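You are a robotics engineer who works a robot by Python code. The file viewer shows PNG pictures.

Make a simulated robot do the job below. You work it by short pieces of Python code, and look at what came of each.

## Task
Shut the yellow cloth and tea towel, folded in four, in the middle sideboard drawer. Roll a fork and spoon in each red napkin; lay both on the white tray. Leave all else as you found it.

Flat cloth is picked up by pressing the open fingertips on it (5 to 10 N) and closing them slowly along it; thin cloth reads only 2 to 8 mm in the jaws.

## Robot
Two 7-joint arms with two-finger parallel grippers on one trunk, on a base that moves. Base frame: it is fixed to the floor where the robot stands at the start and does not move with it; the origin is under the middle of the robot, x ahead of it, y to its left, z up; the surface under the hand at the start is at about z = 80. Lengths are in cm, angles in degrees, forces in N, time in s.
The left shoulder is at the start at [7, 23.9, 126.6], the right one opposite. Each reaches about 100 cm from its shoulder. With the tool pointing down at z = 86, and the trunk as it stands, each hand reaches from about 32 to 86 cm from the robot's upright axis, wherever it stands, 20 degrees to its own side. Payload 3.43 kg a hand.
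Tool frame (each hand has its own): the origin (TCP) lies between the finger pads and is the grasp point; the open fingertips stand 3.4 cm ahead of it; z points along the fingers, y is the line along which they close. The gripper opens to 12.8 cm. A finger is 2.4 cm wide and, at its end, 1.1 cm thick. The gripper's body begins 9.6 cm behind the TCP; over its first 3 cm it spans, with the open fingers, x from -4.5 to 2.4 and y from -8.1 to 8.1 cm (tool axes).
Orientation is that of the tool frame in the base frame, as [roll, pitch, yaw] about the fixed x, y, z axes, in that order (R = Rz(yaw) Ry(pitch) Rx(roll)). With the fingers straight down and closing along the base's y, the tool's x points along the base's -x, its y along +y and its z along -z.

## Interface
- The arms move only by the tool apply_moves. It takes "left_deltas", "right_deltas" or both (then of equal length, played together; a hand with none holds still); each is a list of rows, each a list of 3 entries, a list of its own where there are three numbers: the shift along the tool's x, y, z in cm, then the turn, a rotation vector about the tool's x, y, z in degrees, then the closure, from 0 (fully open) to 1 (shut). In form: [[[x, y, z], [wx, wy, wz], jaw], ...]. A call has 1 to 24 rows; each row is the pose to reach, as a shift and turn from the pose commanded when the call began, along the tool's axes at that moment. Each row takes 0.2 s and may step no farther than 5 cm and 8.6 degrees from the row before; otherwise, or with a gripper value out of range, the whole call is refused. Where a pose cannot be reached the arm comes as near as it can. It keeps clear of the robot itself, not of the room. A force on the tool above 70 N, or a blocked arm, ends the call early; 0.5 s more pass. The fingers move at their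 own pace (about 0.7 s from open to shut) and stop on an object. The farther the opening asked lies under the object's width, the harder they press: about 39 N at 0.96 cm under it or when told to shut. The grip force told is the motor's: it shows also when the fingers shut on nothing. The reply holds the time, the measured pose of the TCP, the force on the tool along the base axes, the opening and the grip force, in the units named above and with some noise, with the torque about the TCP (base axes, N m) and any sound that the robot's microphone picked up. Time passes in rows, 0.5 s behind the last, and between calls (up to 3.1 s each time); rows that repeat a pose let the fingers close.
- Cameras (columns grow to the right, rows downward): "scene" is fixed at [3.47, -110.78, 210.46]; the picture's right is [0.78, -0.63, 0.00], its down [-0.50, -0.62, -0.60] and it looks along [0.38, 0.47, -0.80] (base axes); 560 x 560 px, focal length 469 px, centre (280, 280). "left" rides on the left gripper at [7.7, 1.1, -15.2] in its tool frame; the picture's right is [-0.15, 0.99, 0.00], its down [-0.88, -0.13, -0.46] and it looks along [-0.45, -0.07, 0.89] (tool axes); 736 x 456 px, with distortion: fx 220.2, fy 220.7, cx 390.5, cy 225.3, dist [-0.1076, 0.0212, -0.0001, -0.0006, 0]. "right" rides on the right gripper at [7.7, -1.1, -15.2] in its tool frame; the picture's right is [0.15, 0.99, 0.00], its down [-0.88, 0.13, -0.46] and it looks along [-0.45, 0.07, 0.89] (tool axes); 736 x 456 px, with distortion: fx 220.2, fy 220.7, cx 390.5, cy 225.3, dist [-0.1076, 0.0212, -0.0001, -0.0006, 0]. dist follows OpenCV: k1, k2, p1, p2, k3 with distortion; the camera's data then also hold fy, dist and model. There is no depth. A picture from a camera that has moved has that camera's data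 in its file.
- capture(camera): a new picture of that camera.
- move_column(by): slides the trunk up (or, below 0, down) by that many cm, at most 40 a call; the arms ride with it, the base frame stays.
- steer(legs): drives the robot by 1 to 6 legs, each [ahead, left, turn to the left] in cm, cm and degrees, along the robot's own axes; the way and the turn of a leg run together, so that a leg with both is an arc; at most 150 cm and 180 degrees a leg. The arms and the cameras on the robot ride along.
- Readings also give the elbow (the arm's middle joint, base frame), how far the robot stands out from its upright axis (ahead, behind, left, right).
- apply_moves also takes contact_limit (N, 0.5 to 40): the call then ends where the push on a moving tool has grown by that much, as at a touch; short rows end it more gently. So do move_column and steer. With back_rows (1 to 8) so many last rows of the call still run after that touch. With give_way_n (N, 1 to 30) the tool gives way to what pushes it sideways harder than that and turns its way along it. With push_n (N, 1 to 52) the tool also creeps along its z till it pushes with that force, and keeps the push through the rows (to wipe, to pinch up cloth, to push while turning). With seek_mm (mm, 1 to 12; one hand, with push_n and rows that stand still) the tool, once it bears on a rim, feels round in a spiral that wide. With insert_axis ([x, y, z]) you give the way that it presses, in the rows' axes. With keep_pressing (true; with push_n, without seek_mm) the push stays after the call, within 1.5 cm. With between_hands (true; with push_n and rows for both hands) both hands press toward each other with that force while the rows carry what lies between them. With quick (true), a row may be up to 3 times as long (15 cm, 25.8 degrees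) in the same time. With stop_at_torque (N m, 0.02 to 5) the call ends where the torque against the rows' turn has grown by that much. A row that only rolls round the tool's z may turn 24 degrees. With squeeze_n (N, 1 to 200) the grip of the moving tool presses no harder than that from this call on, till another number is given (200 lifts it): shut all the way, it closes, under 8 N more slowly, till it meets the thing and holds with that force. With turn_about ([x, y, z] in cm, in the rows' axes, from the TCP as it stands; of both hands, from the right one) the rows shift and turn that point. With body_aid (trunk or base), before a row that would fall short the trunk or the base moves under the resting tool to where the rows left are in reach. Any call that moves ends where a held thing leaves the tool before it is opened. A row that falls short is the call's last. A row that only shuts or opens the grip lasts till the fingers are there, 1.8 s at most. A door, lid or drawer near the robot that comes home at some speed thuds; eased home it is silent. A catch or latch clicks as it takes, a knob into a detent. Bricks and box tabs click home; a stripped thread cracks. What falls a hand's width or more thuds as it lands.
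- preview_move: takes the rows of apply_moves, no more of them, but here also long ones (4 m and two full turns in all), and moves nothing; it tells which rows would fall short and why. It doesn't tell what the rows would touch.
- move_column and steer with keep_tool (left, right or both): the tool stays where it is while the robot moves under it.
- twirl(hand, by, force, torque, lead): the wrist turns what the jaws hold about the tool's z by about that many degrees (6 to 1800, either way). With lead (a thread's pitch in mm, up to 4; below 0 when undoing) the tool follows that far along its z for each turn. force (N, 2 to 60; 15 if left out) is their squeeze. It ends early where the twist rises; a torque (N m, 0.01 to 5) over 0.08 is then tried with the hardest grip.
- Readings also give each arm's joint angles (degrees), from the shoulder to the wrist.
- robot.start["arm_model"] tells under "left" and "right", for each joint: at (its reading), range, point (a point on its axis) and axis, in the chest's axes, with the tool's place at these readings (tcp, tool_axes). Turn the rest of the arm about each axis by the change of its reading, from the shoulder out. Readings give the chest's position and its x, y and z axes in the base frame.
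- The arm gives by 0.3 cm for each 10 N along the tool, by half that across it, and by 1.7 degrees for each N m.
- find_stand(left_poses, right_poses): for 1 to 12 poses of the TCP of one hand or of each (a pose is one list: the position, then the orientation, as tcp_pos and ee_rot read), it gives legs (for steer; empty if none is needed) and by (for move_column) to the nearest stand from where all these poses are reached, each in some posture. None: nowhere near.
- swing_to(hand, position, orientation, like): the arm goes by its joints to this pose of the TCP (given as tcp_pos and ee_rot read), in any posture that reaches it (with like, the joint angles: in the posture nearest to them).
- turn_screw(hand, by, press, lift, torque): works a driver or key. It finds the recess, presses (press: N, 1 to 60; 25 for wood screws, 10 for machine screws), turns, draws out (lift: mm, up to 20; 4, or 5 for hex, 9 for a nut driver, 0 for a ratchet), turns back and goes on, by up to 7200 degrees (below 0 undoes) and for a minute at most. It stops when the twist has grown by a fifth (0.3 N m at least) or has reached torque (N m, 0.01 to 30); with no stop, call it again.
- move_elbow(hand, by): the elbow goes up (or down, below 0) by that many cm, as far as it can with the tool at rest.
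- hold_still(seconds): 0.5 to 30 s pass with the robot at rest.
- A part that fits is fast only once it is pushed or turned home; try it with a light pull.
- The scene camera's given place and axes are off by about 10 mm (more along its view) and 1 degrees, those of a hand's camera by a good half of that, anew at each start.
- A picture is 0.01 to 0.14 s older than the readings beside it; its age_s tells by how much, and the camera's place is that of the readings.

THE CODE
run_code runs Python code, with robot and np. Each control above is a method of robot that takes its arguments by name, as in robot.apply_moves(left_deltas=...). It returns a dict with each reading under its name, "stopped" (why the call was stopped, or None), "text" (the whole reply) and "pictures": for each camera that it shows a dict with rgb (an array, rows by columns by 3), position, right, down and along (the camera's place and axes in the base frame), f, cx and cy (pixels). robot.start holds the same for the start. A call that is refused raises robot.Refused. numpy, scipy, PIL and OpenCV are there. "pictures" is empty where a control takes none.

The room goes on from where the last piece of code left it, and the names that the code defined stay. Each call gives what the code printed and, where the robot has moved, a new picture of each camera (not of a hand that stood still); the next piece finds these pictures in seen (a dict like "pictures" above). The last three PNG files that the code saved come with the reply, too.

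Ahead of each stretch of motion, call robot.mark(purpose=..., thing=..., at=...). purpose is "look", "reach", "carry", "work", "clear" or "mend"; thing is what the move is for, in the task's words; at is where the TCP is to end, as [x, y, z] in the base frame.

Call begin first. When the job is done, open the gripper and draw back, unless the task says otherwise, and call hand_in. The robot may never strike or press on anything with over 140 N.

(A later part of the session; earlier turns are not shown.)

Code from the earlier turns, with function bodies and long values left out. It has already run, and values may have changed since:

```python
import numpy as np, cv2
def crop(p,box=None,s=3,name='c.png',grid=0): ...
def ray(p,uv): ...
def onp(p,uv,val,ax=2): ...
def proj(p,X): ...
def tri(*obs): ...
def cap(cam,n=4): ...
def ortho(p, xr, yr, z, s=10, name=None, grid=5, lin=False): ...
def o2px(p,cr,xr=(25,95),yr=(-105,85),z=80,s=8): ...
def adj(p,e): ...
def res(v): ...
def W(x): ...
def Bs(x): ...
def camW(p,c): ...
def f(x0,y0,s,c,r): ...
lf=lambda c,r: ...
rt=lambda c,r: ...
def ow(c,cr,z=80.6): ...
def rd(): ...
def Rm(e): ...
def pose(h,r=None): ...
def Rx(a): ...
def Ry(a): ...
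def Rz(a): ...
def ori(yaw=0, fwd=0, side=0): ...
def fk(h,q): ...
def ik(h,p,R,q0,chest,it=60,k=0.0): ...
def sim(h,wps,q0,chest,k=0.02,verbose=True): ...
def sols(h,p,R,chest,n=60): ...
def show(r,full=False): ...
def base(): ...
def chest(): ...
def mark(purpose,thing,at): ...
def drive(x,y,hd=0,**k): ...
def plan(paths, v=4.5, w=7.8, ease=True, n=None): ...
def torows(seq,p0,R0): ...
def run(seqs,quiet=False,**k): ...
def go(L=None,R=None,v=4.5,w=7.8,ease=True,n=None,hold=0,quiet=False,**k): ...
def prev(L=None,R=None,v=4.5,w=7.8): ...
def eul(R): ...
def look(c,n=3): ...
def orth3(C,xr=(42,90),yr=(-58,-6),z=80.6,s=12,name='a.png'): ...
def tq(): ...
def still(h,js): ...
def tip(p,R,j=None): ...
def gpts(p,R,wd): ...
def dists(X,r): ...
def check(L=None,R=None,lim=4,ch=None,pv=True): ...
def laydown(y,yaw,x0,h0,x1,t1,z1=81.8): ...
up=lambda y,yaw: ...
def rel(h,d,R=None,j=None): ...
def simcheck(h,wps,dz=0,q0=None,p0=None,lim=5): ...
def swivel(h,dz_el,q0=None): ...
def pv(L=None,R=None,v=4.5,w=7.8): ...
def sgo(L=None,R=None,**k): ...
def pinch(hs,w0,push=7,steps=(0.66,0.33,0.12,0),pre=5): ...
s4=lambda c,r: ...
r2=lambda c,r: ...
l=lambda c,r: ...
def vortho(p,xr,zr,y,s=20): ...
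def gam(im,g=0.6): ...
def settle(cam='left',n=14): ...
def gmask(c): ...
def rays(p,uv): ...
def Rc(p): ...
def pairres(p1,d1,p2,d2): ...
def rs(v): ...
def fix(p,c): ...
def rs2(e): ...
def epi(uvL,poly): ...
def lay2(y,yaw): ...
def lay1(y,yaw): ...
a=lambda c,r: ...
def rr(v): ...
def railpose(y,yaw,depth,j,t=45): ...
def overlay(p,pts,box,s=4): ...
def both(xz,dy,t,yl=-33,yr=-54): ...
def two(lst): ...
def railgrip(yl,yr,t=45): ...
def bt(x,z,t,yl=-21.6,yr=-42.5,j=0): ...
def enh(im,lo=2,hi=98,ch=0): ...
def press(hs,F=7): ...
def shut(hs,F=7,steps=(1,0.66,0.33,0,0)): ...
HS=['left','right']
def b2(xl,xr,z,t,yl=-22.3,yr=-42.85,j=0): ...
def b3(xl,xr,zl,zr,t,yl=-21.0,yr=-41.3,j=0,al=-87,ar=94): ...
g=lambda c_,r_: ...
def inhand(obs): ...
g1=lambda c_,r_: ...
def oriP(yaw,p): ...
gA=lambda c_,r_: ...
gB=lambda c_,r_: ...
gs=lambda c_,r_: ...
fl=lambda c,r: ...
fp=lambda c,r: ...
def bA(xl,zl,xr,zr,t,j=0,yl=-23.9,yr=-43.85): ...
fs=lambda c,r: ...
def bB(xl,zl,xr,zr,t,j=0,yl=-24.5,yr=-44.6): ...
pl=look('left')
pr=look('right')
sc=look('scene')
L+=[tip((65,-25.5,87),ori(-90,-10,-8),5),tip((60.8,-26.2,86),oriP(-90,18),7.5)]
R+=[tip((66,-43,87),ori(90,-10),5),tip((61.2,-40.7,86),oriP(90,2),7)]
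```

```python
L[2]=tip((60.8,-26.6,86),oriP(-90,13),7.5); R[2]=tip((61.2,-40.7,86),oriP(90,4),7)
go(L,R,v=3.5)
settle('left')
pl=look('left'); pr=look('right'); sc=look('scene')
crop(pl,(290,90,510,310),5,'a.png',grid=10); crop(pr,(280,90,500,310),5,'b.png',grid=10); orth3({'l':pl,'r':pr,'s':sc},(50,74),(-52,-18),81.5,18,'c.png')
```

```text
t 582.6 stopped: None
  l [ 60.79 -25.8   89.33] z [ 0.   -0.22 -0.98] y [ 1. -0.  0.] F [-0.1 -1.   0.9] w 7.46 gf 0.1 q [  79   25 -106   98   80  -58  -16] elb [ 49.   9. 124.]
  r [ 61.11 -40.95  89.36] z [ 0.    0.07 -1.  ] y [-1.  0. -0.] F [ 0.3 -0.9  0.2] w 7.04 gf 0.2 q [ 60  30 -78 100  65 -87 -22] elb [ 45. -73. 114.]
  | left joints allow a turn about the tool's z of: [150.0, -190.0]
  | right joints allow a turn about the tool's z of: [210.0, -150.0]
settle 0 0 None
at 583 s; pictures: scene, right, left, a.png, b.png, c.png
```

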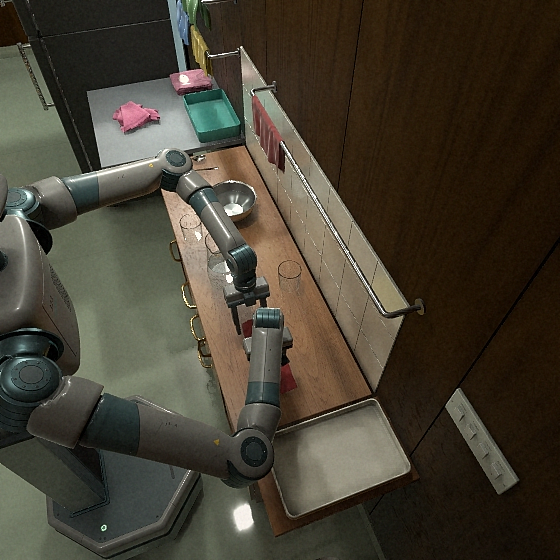

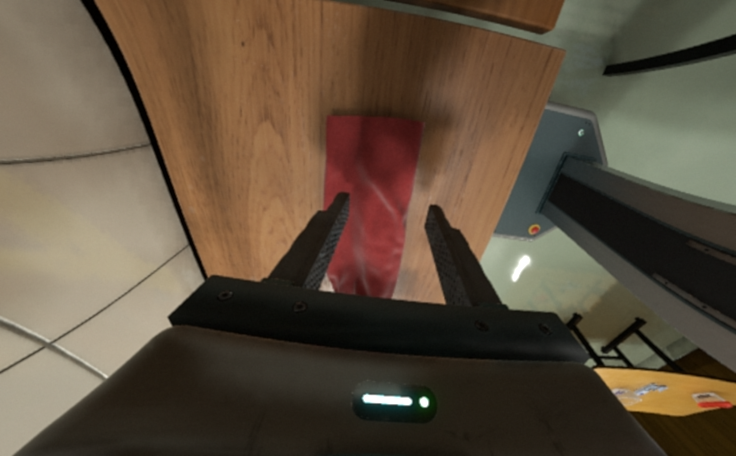

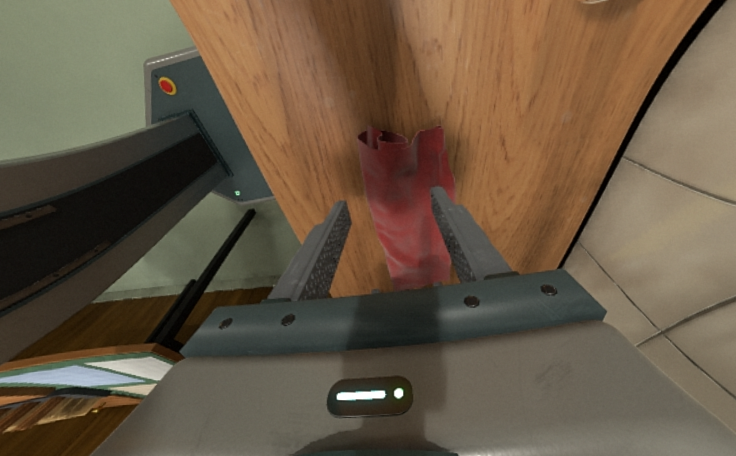

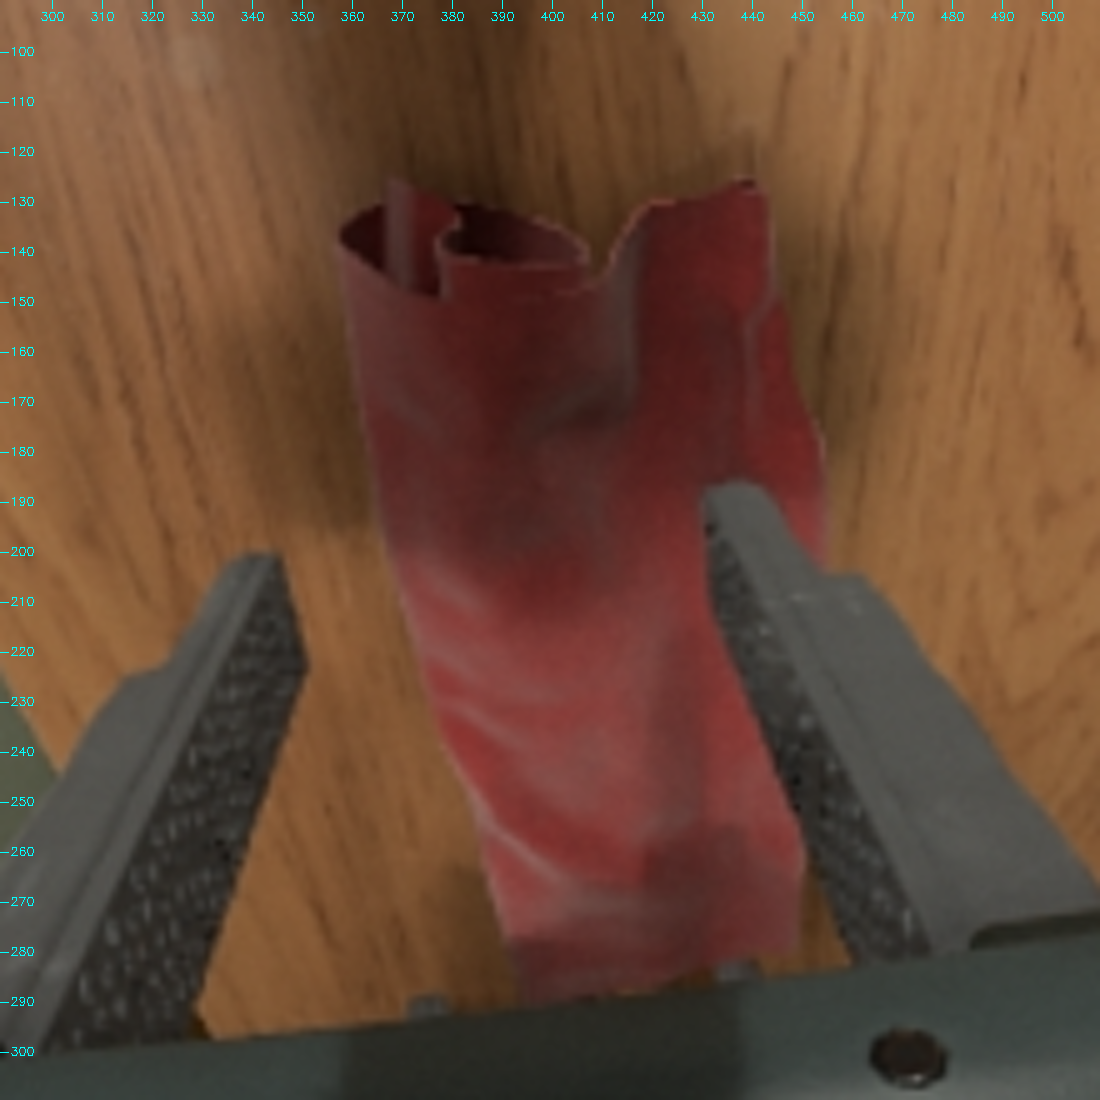

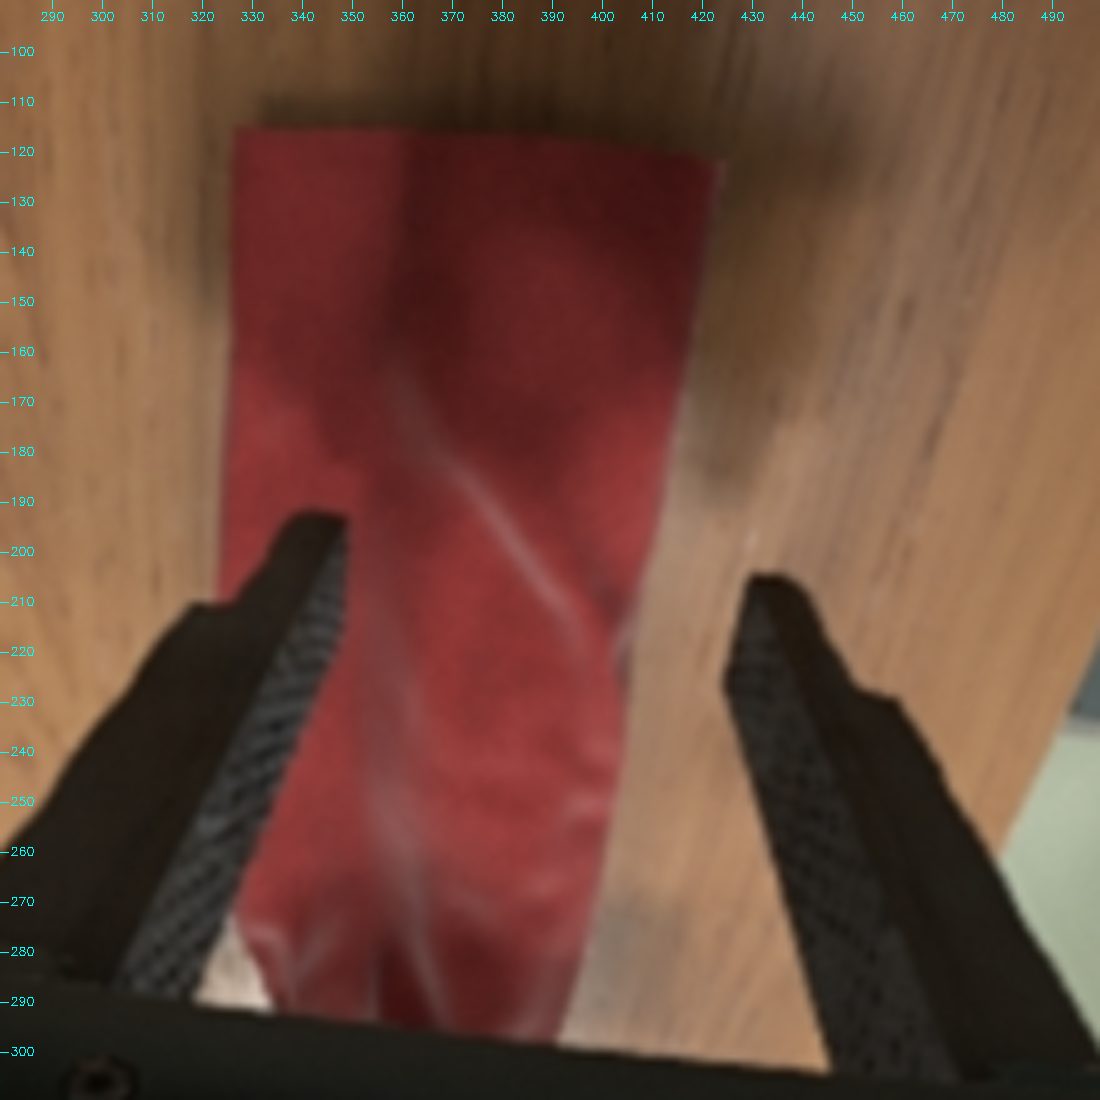

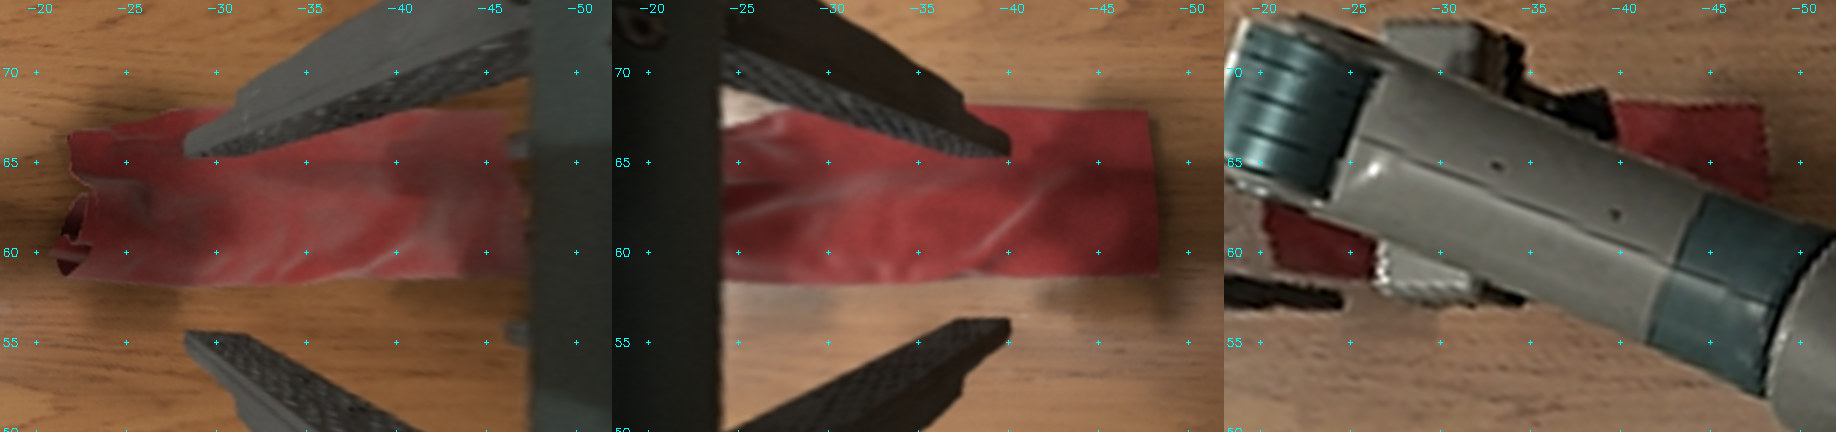

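```python
GL=(np.array([60.8,-27.9,80.55]),oriP(-90,13)); GR=(np.array([61.3,-39.6,80.6]),oriP(90,4))
GC=np.array([61.0,-34.7,81.0])
def carry(c,yaw,roll=0,jl=0,jr=0):
    # roll centre to c; turned by yaw; rolled toward its tail by roll
    M=Rz(yaw)@Ry(roll)
    return tip(np.array(c)+M@(GL[0]-GC),M@GL[1],jl),tip(np.array(c)+M@(GR[0]-GC),M@GR[1],jr)
print(Ry(30)@[0,0,1])
dy=25
L,R=two([carry(GC,0,0,7,6),carry((63,-35,90),5),carry((66,-67+dy,91),45,10),carry((69,-69.5+dy,88),90,30),carry((69,-68.5+dy,84.5),90,30),carry((69,-64.5+dy,81.6),90,5)])
check(L,R)
print([np.round(a[0],1) for a in L],[np.round(a[0],1) for a in R])
```

```text
[0.5  0.   0.87]
left ikerr 0.1 q [  69.    5. -102.   86.   56.  -70.   89.] elb [ 50.  -5. 117.] {'top': (0.8, '39/40')}
right ikerr 0.0 q [  69.   10.  -89.   53.   74.  -82. -134.] elb [ 51. -58. 117.] {'top': (1.0, '40/40'), 'wall': (3.0, '29/40')}
20 rows: every row is in reach
[array([ 60.8, -27.1,  83.9]), array([ 62.1, -27.5,  92.9]), array([ 60.9, -36.4,  93.9]), array([ 61.4, -43.2,  90.6]), array([ 61.4, -42.2,  87.1]), array([ 61.4, -39.4,  84.5])] [array([ 61.3, -39.8,  84. ]), array([ 63.7, -40.1,  93. ]), array([ 70.2, -45.1,  93.9]), array([ 74.1, -42.7,  90.4]), array([ 74.1, -41.7,  86.9]), array([ 74.1, -38.9,  84.6])]
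at 583 s; pictures: scene
```

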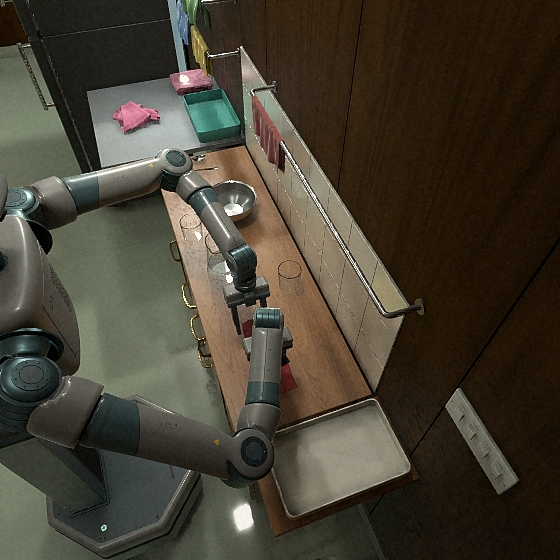

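```python
mark('reach','red napkin roll',tip(*GL)[0])
go([tip(GL[0],GL[1],7.2)],[tip(GR[0],GR[1],6.6)],v=1.6,contact_limit=5)
run({h:still(h,[0,0,0]) for h in HS},squeeze_n=14)
pl=look('left'); pr=look('right'); sc=look('scene')
crop(pl,(270,50,530,310),4,'a.png',grid=10); crop(pr,(260,50,520,310),4,'b.png',grid=10)
```

```text
t 586.1 stopped: None
  l [ 60.77 -27.18  83.92] z [-0.   -0.22 -0.98] y [ 1. -0. -0.] F [ 0.5 -1.1  0.7] w 7.17 gf 0.2 q [  75   22 -108   92   78  -55  -18] elb [ 49.   7. 121.]
  r [ 61.27 -39.83  83.95] z [ 0.    0.07 -1.  ] y [-1.  0.  0.] F [ 0.2 -0.7  0.5] w 6.75 gf 0.1 q [ 56  27 -79  94  62 -83 -25] elb [ 44. -71. 111.]
  | left joints allow a turn about the tool's z of: [150.0, -200.0]
  | right joints allow a turn about the tool's z of: [230.0, -150.0]
t 590.6 stopped: None
  l [ 60.75 -27.16  83.9 ] z [ 0.   -0.23 -0.97] y [ 1.   -0.01  0.  ] F [-1.3 -1.3  2.4] w 1.95 gf 13.5 q [  75   22 -108   92   78  -55  -18] elb [ 49.   7. 121.]
  r [ 61.41 -39.82  84.04] z [ 0.    0.07 -1.  ] y [-1.    0.01 -0.  ] F [3.2 0.4 1.2] w 1.09 gf 12.6 q [ 56  27 -79  94  62 -83 -24] elb [ 44. -71. 111.]
  | left joints allow a turn about the tool's z of: [150.0, -200.0]
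  | right joints allow a turn about the tool's z of: [230.0, -150.0]
at 591 s; pictures: scene, right, left, a.png, b.png
```

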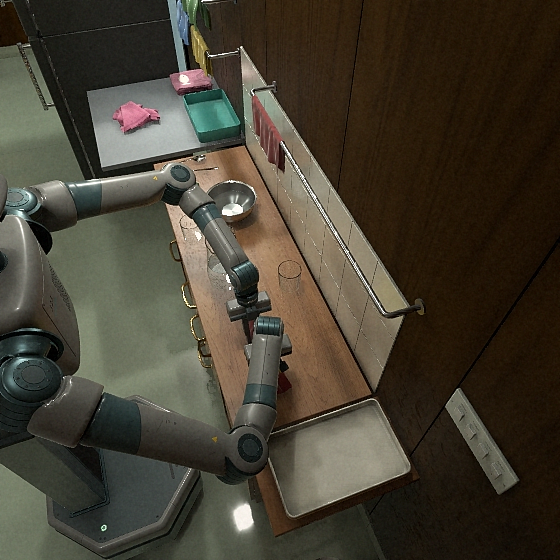

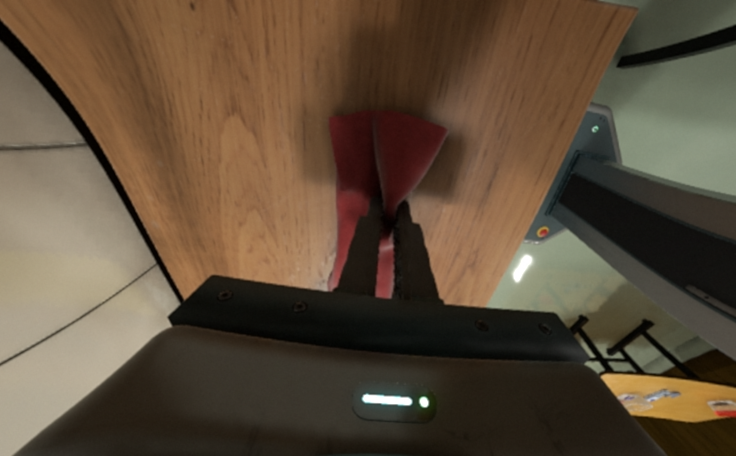

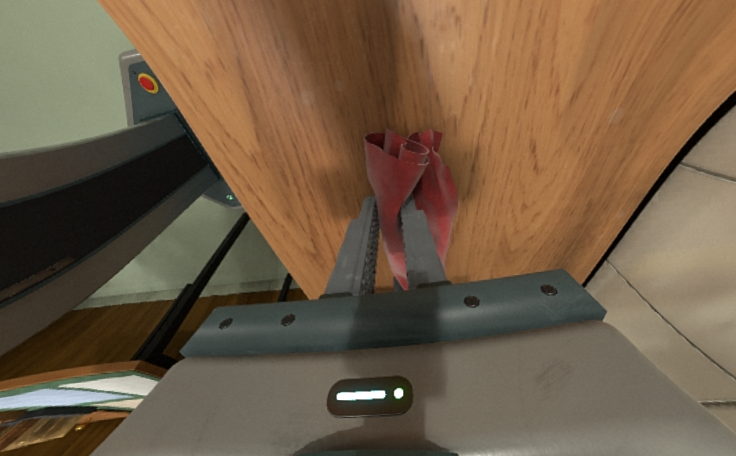

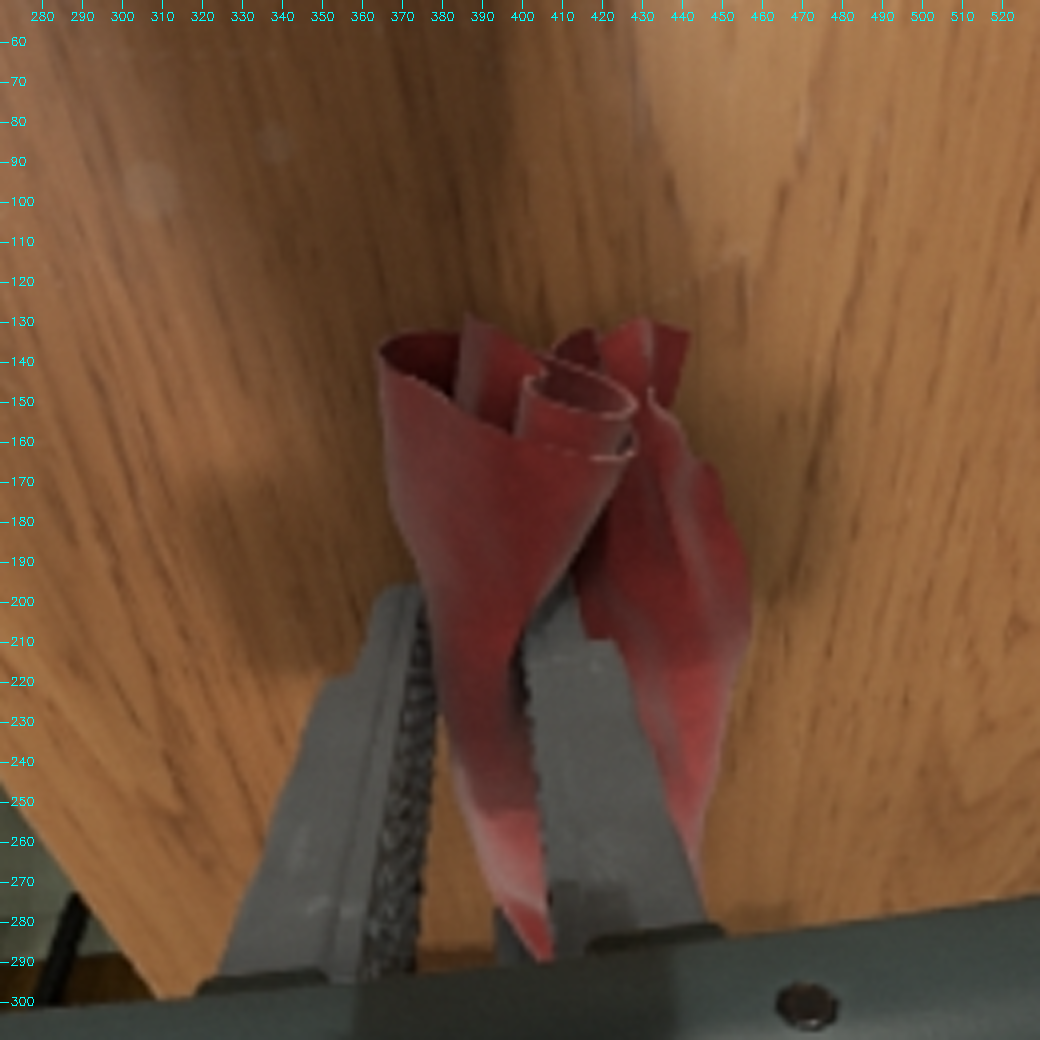

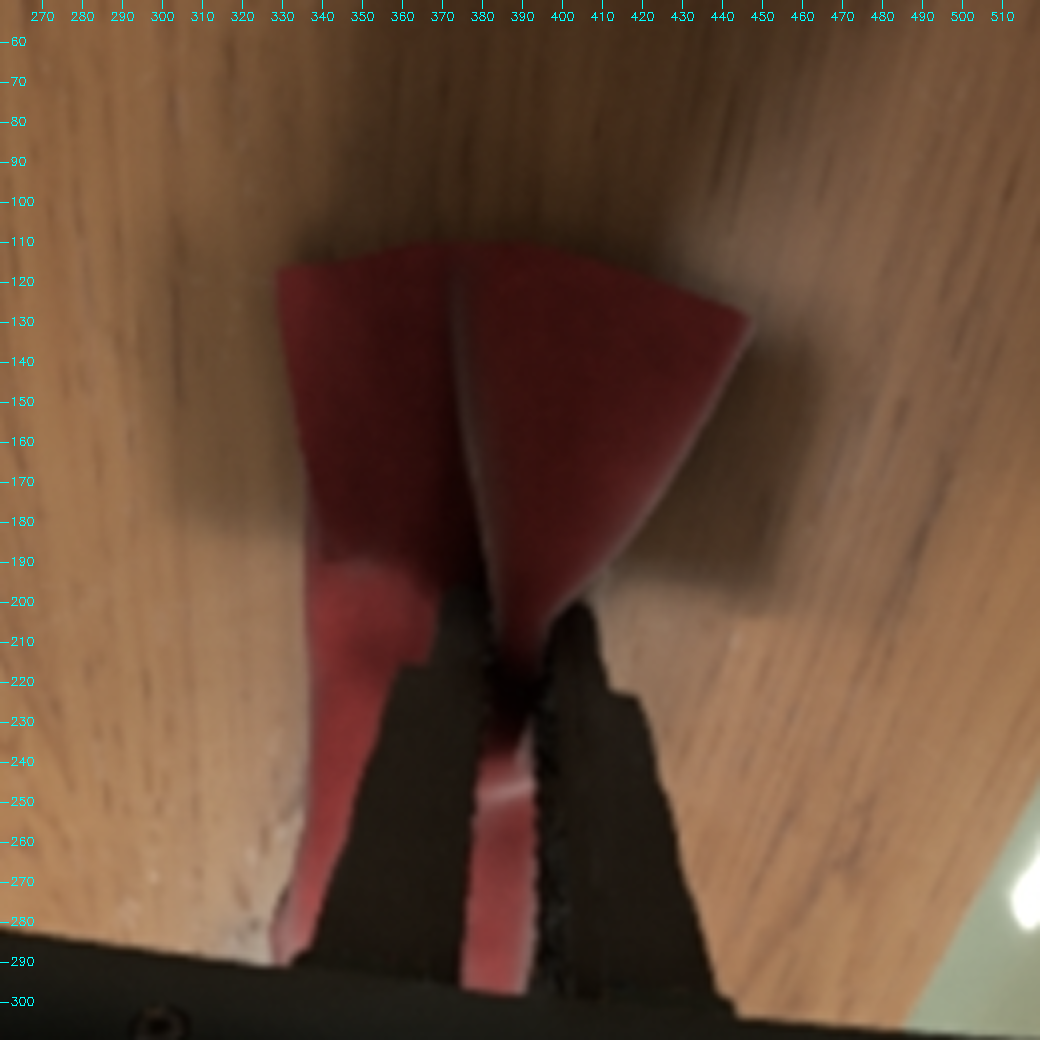

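```python
def regrip():
    global GL,GR
    p,Rr=pose('left'); GL=(p+3.4*Rr[:,2],Rr); p,Rr=pose('right'); GR=(p+3.4*Rr[:,2],Rr)
regrip()
L,R=two([carry(GC+[0,0,4],0),carry((64,-38,89.5),30),carry((68.5,-44,90.5),90)])
check(L,R)
mark('carry','red napkin roll',L[0][0]+[0,-30,0])
go(L[:1],R[:1],v=1.5)
pl=look('left'); pr=look('right'); sc=look('scene')
crop(pl,(270,50,530,310),4,'a.png',grid=10); crop(pr,(260,50,520,310),4,'b.png',grid=10)
```

```text
left ikerr 0.1 q [ 76.  -2. -97.  85.  63. -82.  90.] elb [ 52. -11. 122.] {'top': (1.3, '1/26')}
right ikerr 0.0 q [  73.   21.  -83.   68.   78.  -87. -132.] elb [ 51. -66. 121.] {'top': (1.5, '1/26'), 'wall': (3.8, '26/26')}
14 rows: every row is in reach
t 592.0 stopped: None
  l [ 60.73 -27.15  87.79] z [-0.   -0.22 -0.97] y [ 1.   -0.01  0.  ] F [-1.7 -1.2 -0.1] w 1.95 gf 13.9 q [  78   23 -107   95   80  -57  -16] elb [ 49.   8. 124.]
  r [ 61.42 -39.8   88.  ] z [-0.    0.07 -1.  ] y [-1.    0.01  0.  ] F [ 2.8  0.5 -0.3] w 1.06 gf 11.3 q [ 59  28 -78  97  64 -86 -23] elb [ 45. -71. 113.]
  | left joints allow a turn about the tool's z of: [150.0, -190.0]
  | right joints allow a turn about the tool's z of: [220.0, -150.0]
at 592 s; pictures: scene, right, left, a.png, b.png
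```

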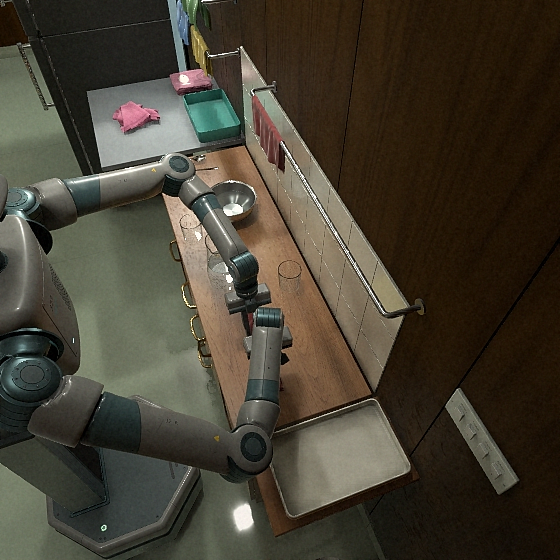

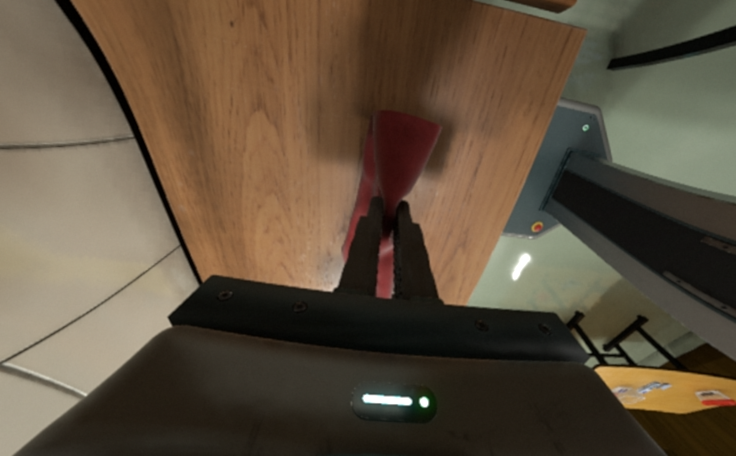

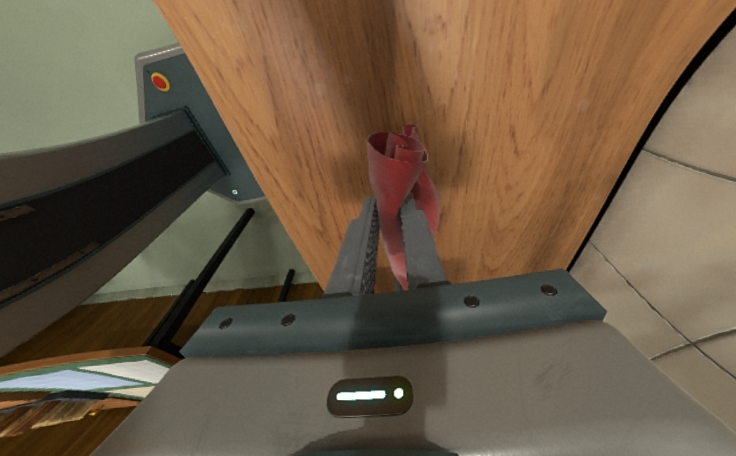

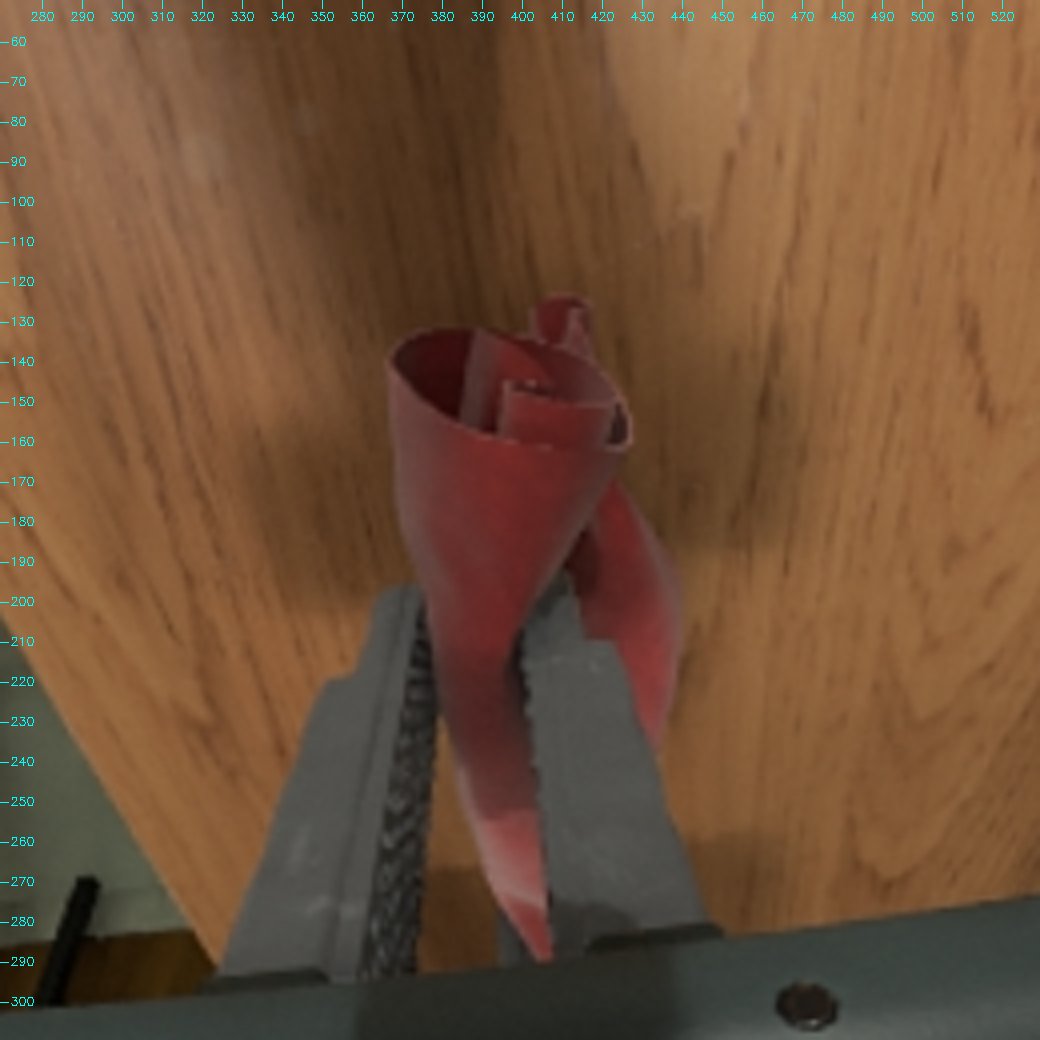

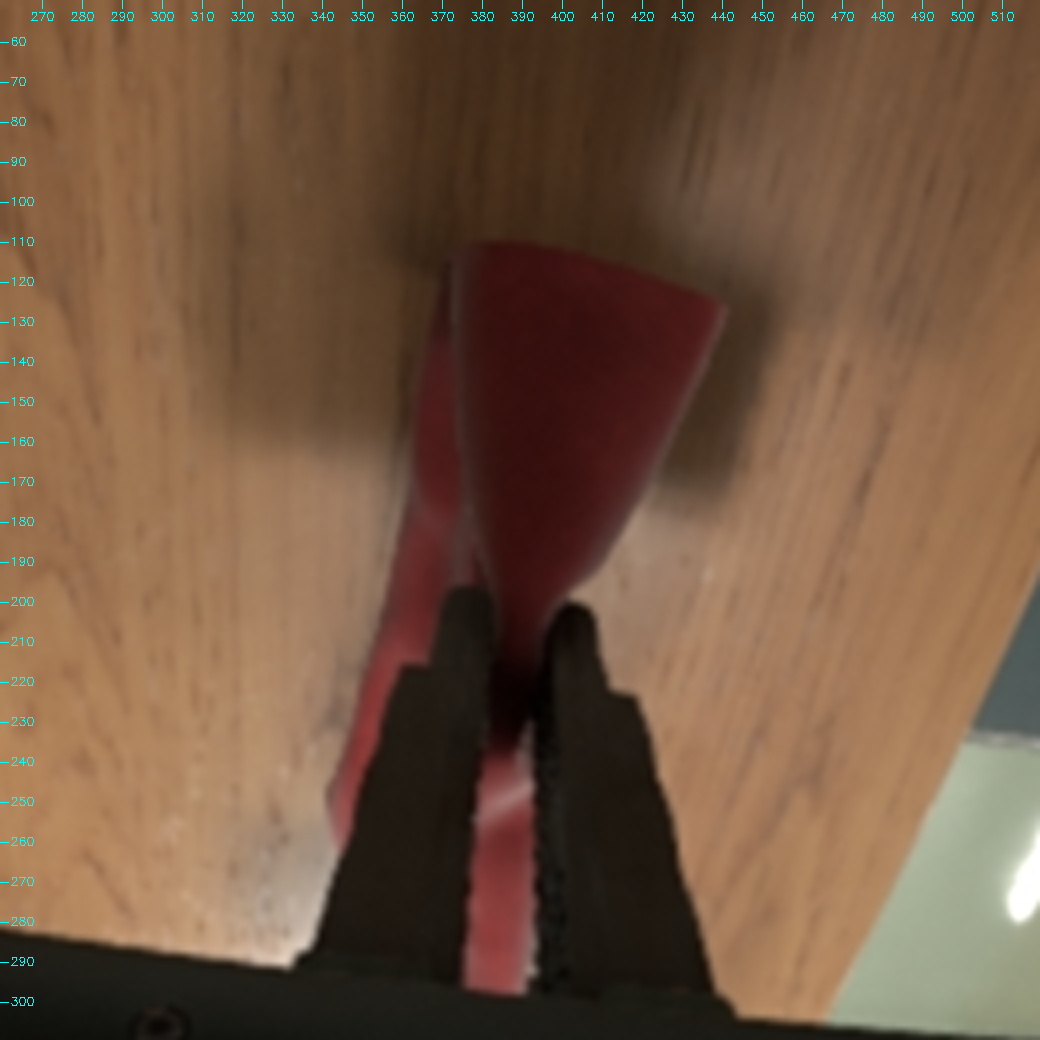

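```python
go(L[1:],R[1:],v=3,w=6)
b,a=base()
drive(3.4,b[1]-25,a)
pl=look('left'); pr=look('right'); sc=look('scene')
crop(pl,None,2,'a.png'); crop(pr,None,2,'b.png'); crop(sc,(200,320,460,560),4,'c.png')
```

```text
t 593.6 stopped: stopped in row 4 (left hand): the held thing left the tool; the commanded pose is now the measured one
  l [ 60.26 -29.72  91.28] z [ 0.08 -0.21 -0.97] y [0.95 0.31 0.01] F [0.7 0.  0.7] w 0.0 gf 1.8 q [  80   22 -105  101   74  -61   11] elb [ 50.   7. 125.]
  r [ 64.87 -41.5   91.36] z [-0.03  0.07 -1.  ] y [-0.95 -0.31  0.  ] F [-0.3 -0.4 -1.4] w 0.64 gf 30.7 q [ 64  28 -78  92  70 -87 -46] elb [ 47. -71. 116.]
  | left joints allow a turn about the tool's z of: [180.0, -170.0]
  | right joints allow a turn about the tool's z of: [230.0, -130.0]
  | stopped in row 4 (left hand): the held thing left the tool; the commanded pose is now the measured one
t 603.2 stopped: None
  l [ 60.2  -54.38  91.28] z [ 0.08 -0.21 -0.97] y [0.95 0.32 0.01] F [1.1 0.2 0.6] w 0.0 gf 1.3 q [  80   22 -105  101   74  -61   11] elb [ 50. -18. 125.]
  r [ 64.84 -66.17  91.37] z [-0.03  0.07 -1.  ] y [-0.95 -0.31  0.  ] F [ 0.2 -0.3 -1. ] w 0.64 gf 30.9 q [ 64  28 -78  92  70 -87 -46] elb [ 47. -96. 116.]
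base (array([  3.39, -55.66]), 0.8500000000000014) chest [  3.97 -55.52 132.71]
at 604 s; pictures: scene, right, left, a.png, b.png, c.png
```

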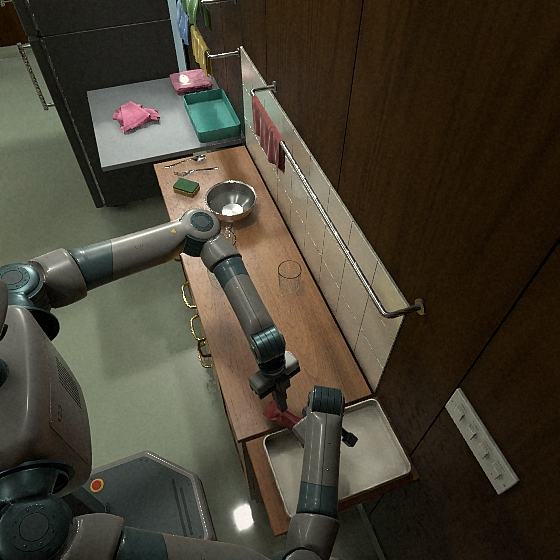

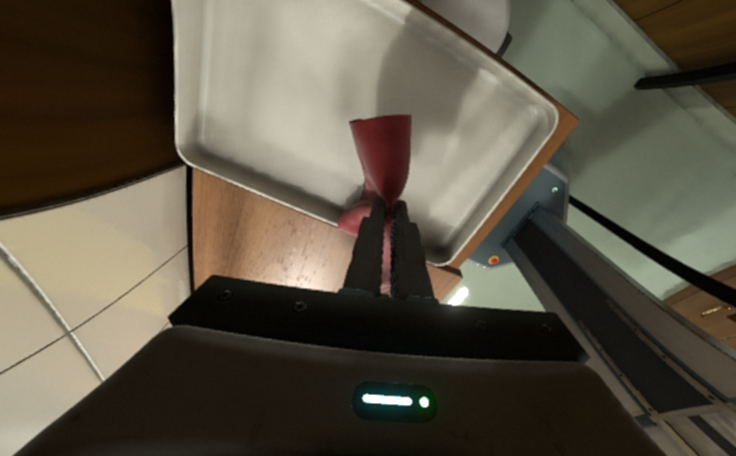

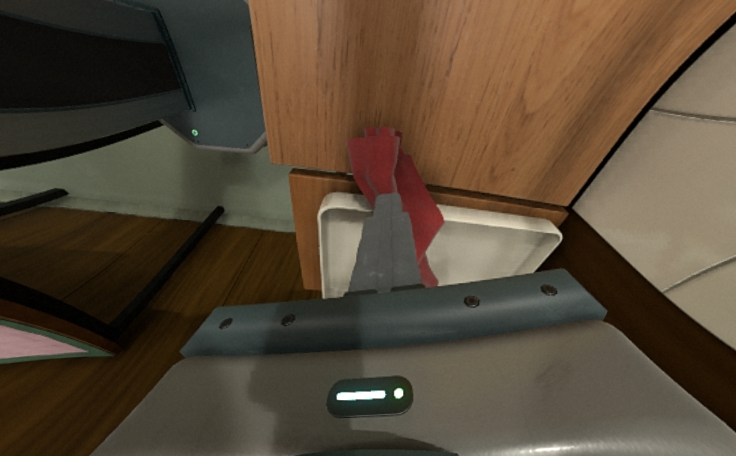

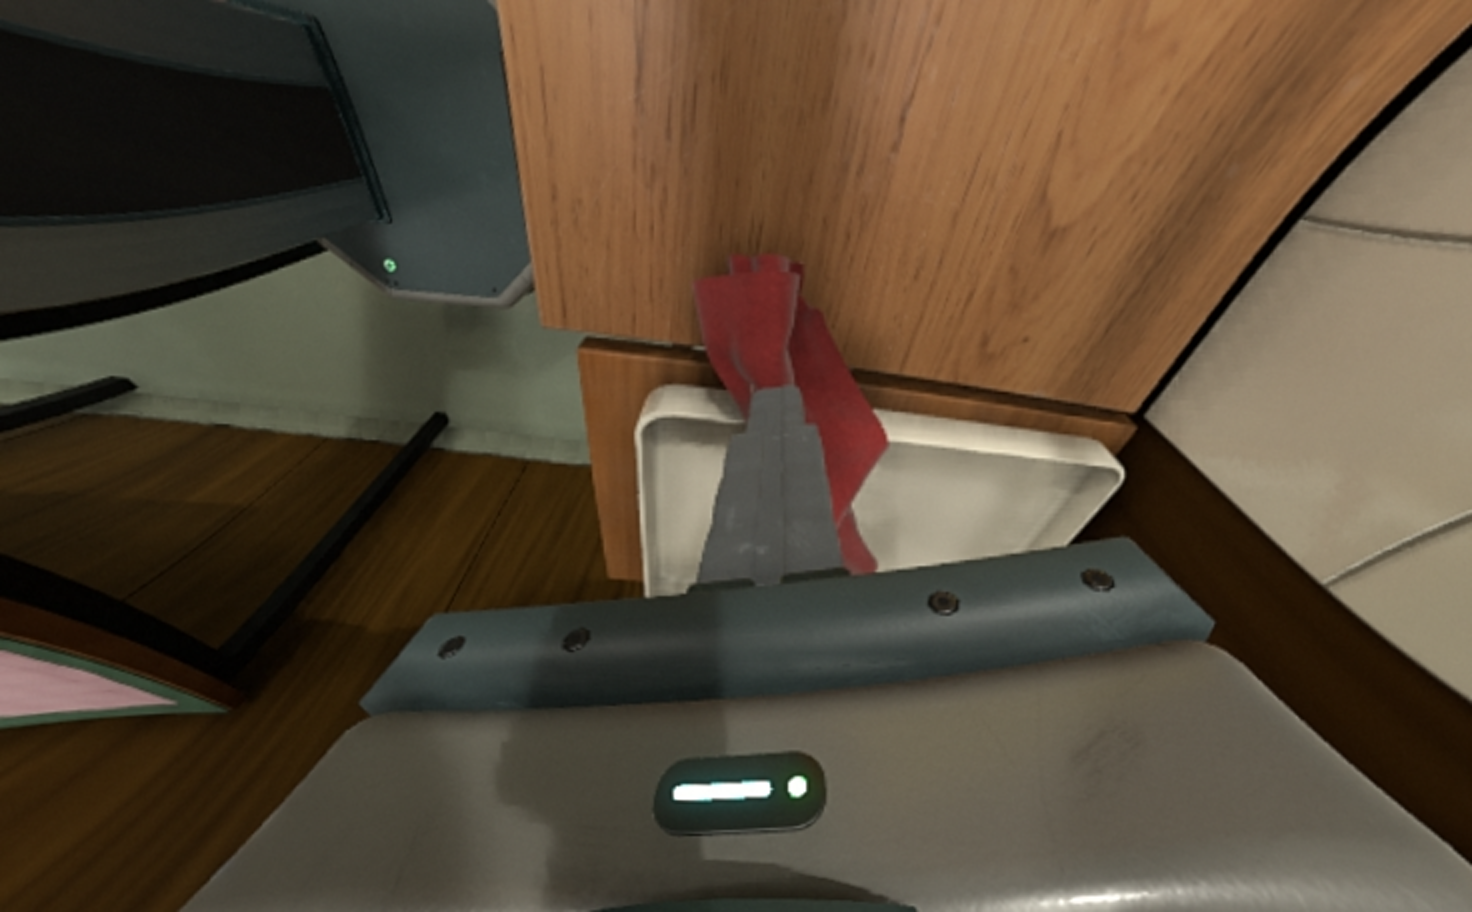

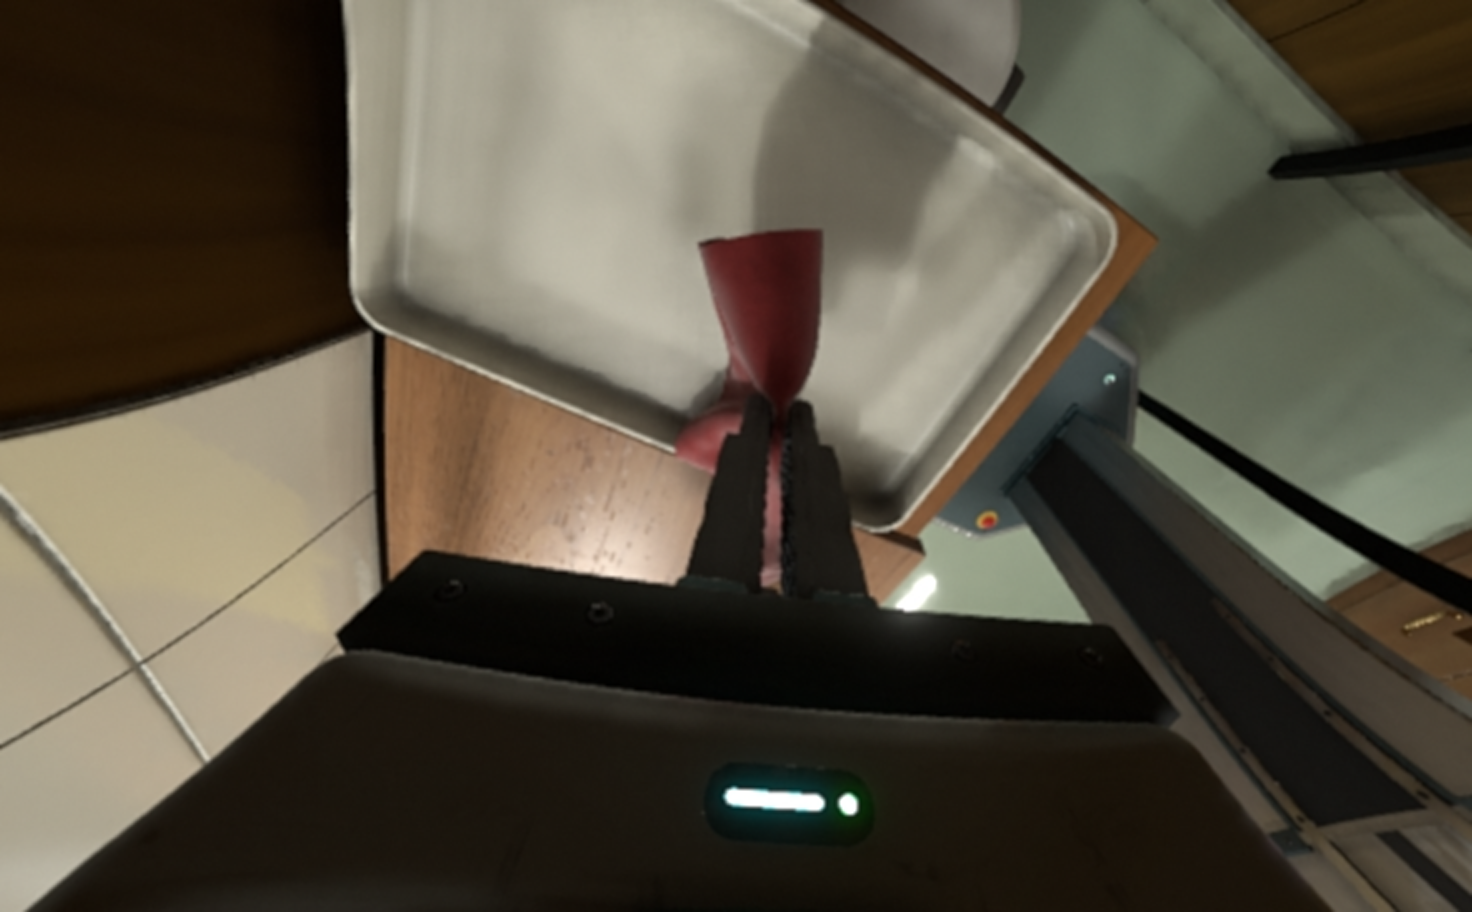

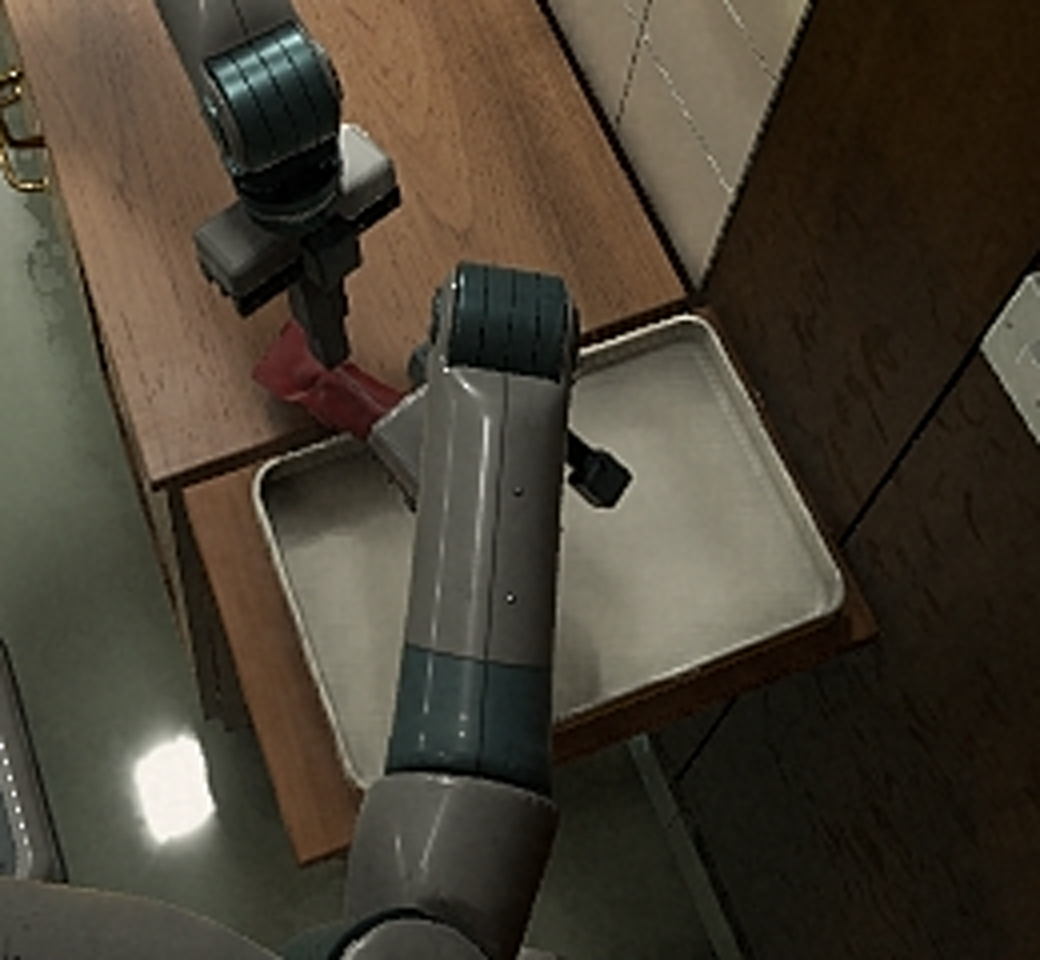

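```python
sc=look('scene',6)
crop(sc,(250,385,320,445),14,'a.png',grid=10); crop(gam(pl['rgb'],0.8),(330,110,470,300),6,'b.png',grid=10); crop(gam(pr['rgb'],0.7),(310,100,450,300),6,'c.png',grid=10)
print('tray corners',[onp(sc,f(200,320,4,c,r),84).round(1) for c,r in [(262,470),(700,316),(842,600)]])
```

```text
tray corners [array([ 54.1, -59.9,  84. ]), array([ 87.4, -59.9,  84. ]), array([ 87.1, -80.8,  84. ])]
at 604 s; pictures: a.png, b.png, c.png
```

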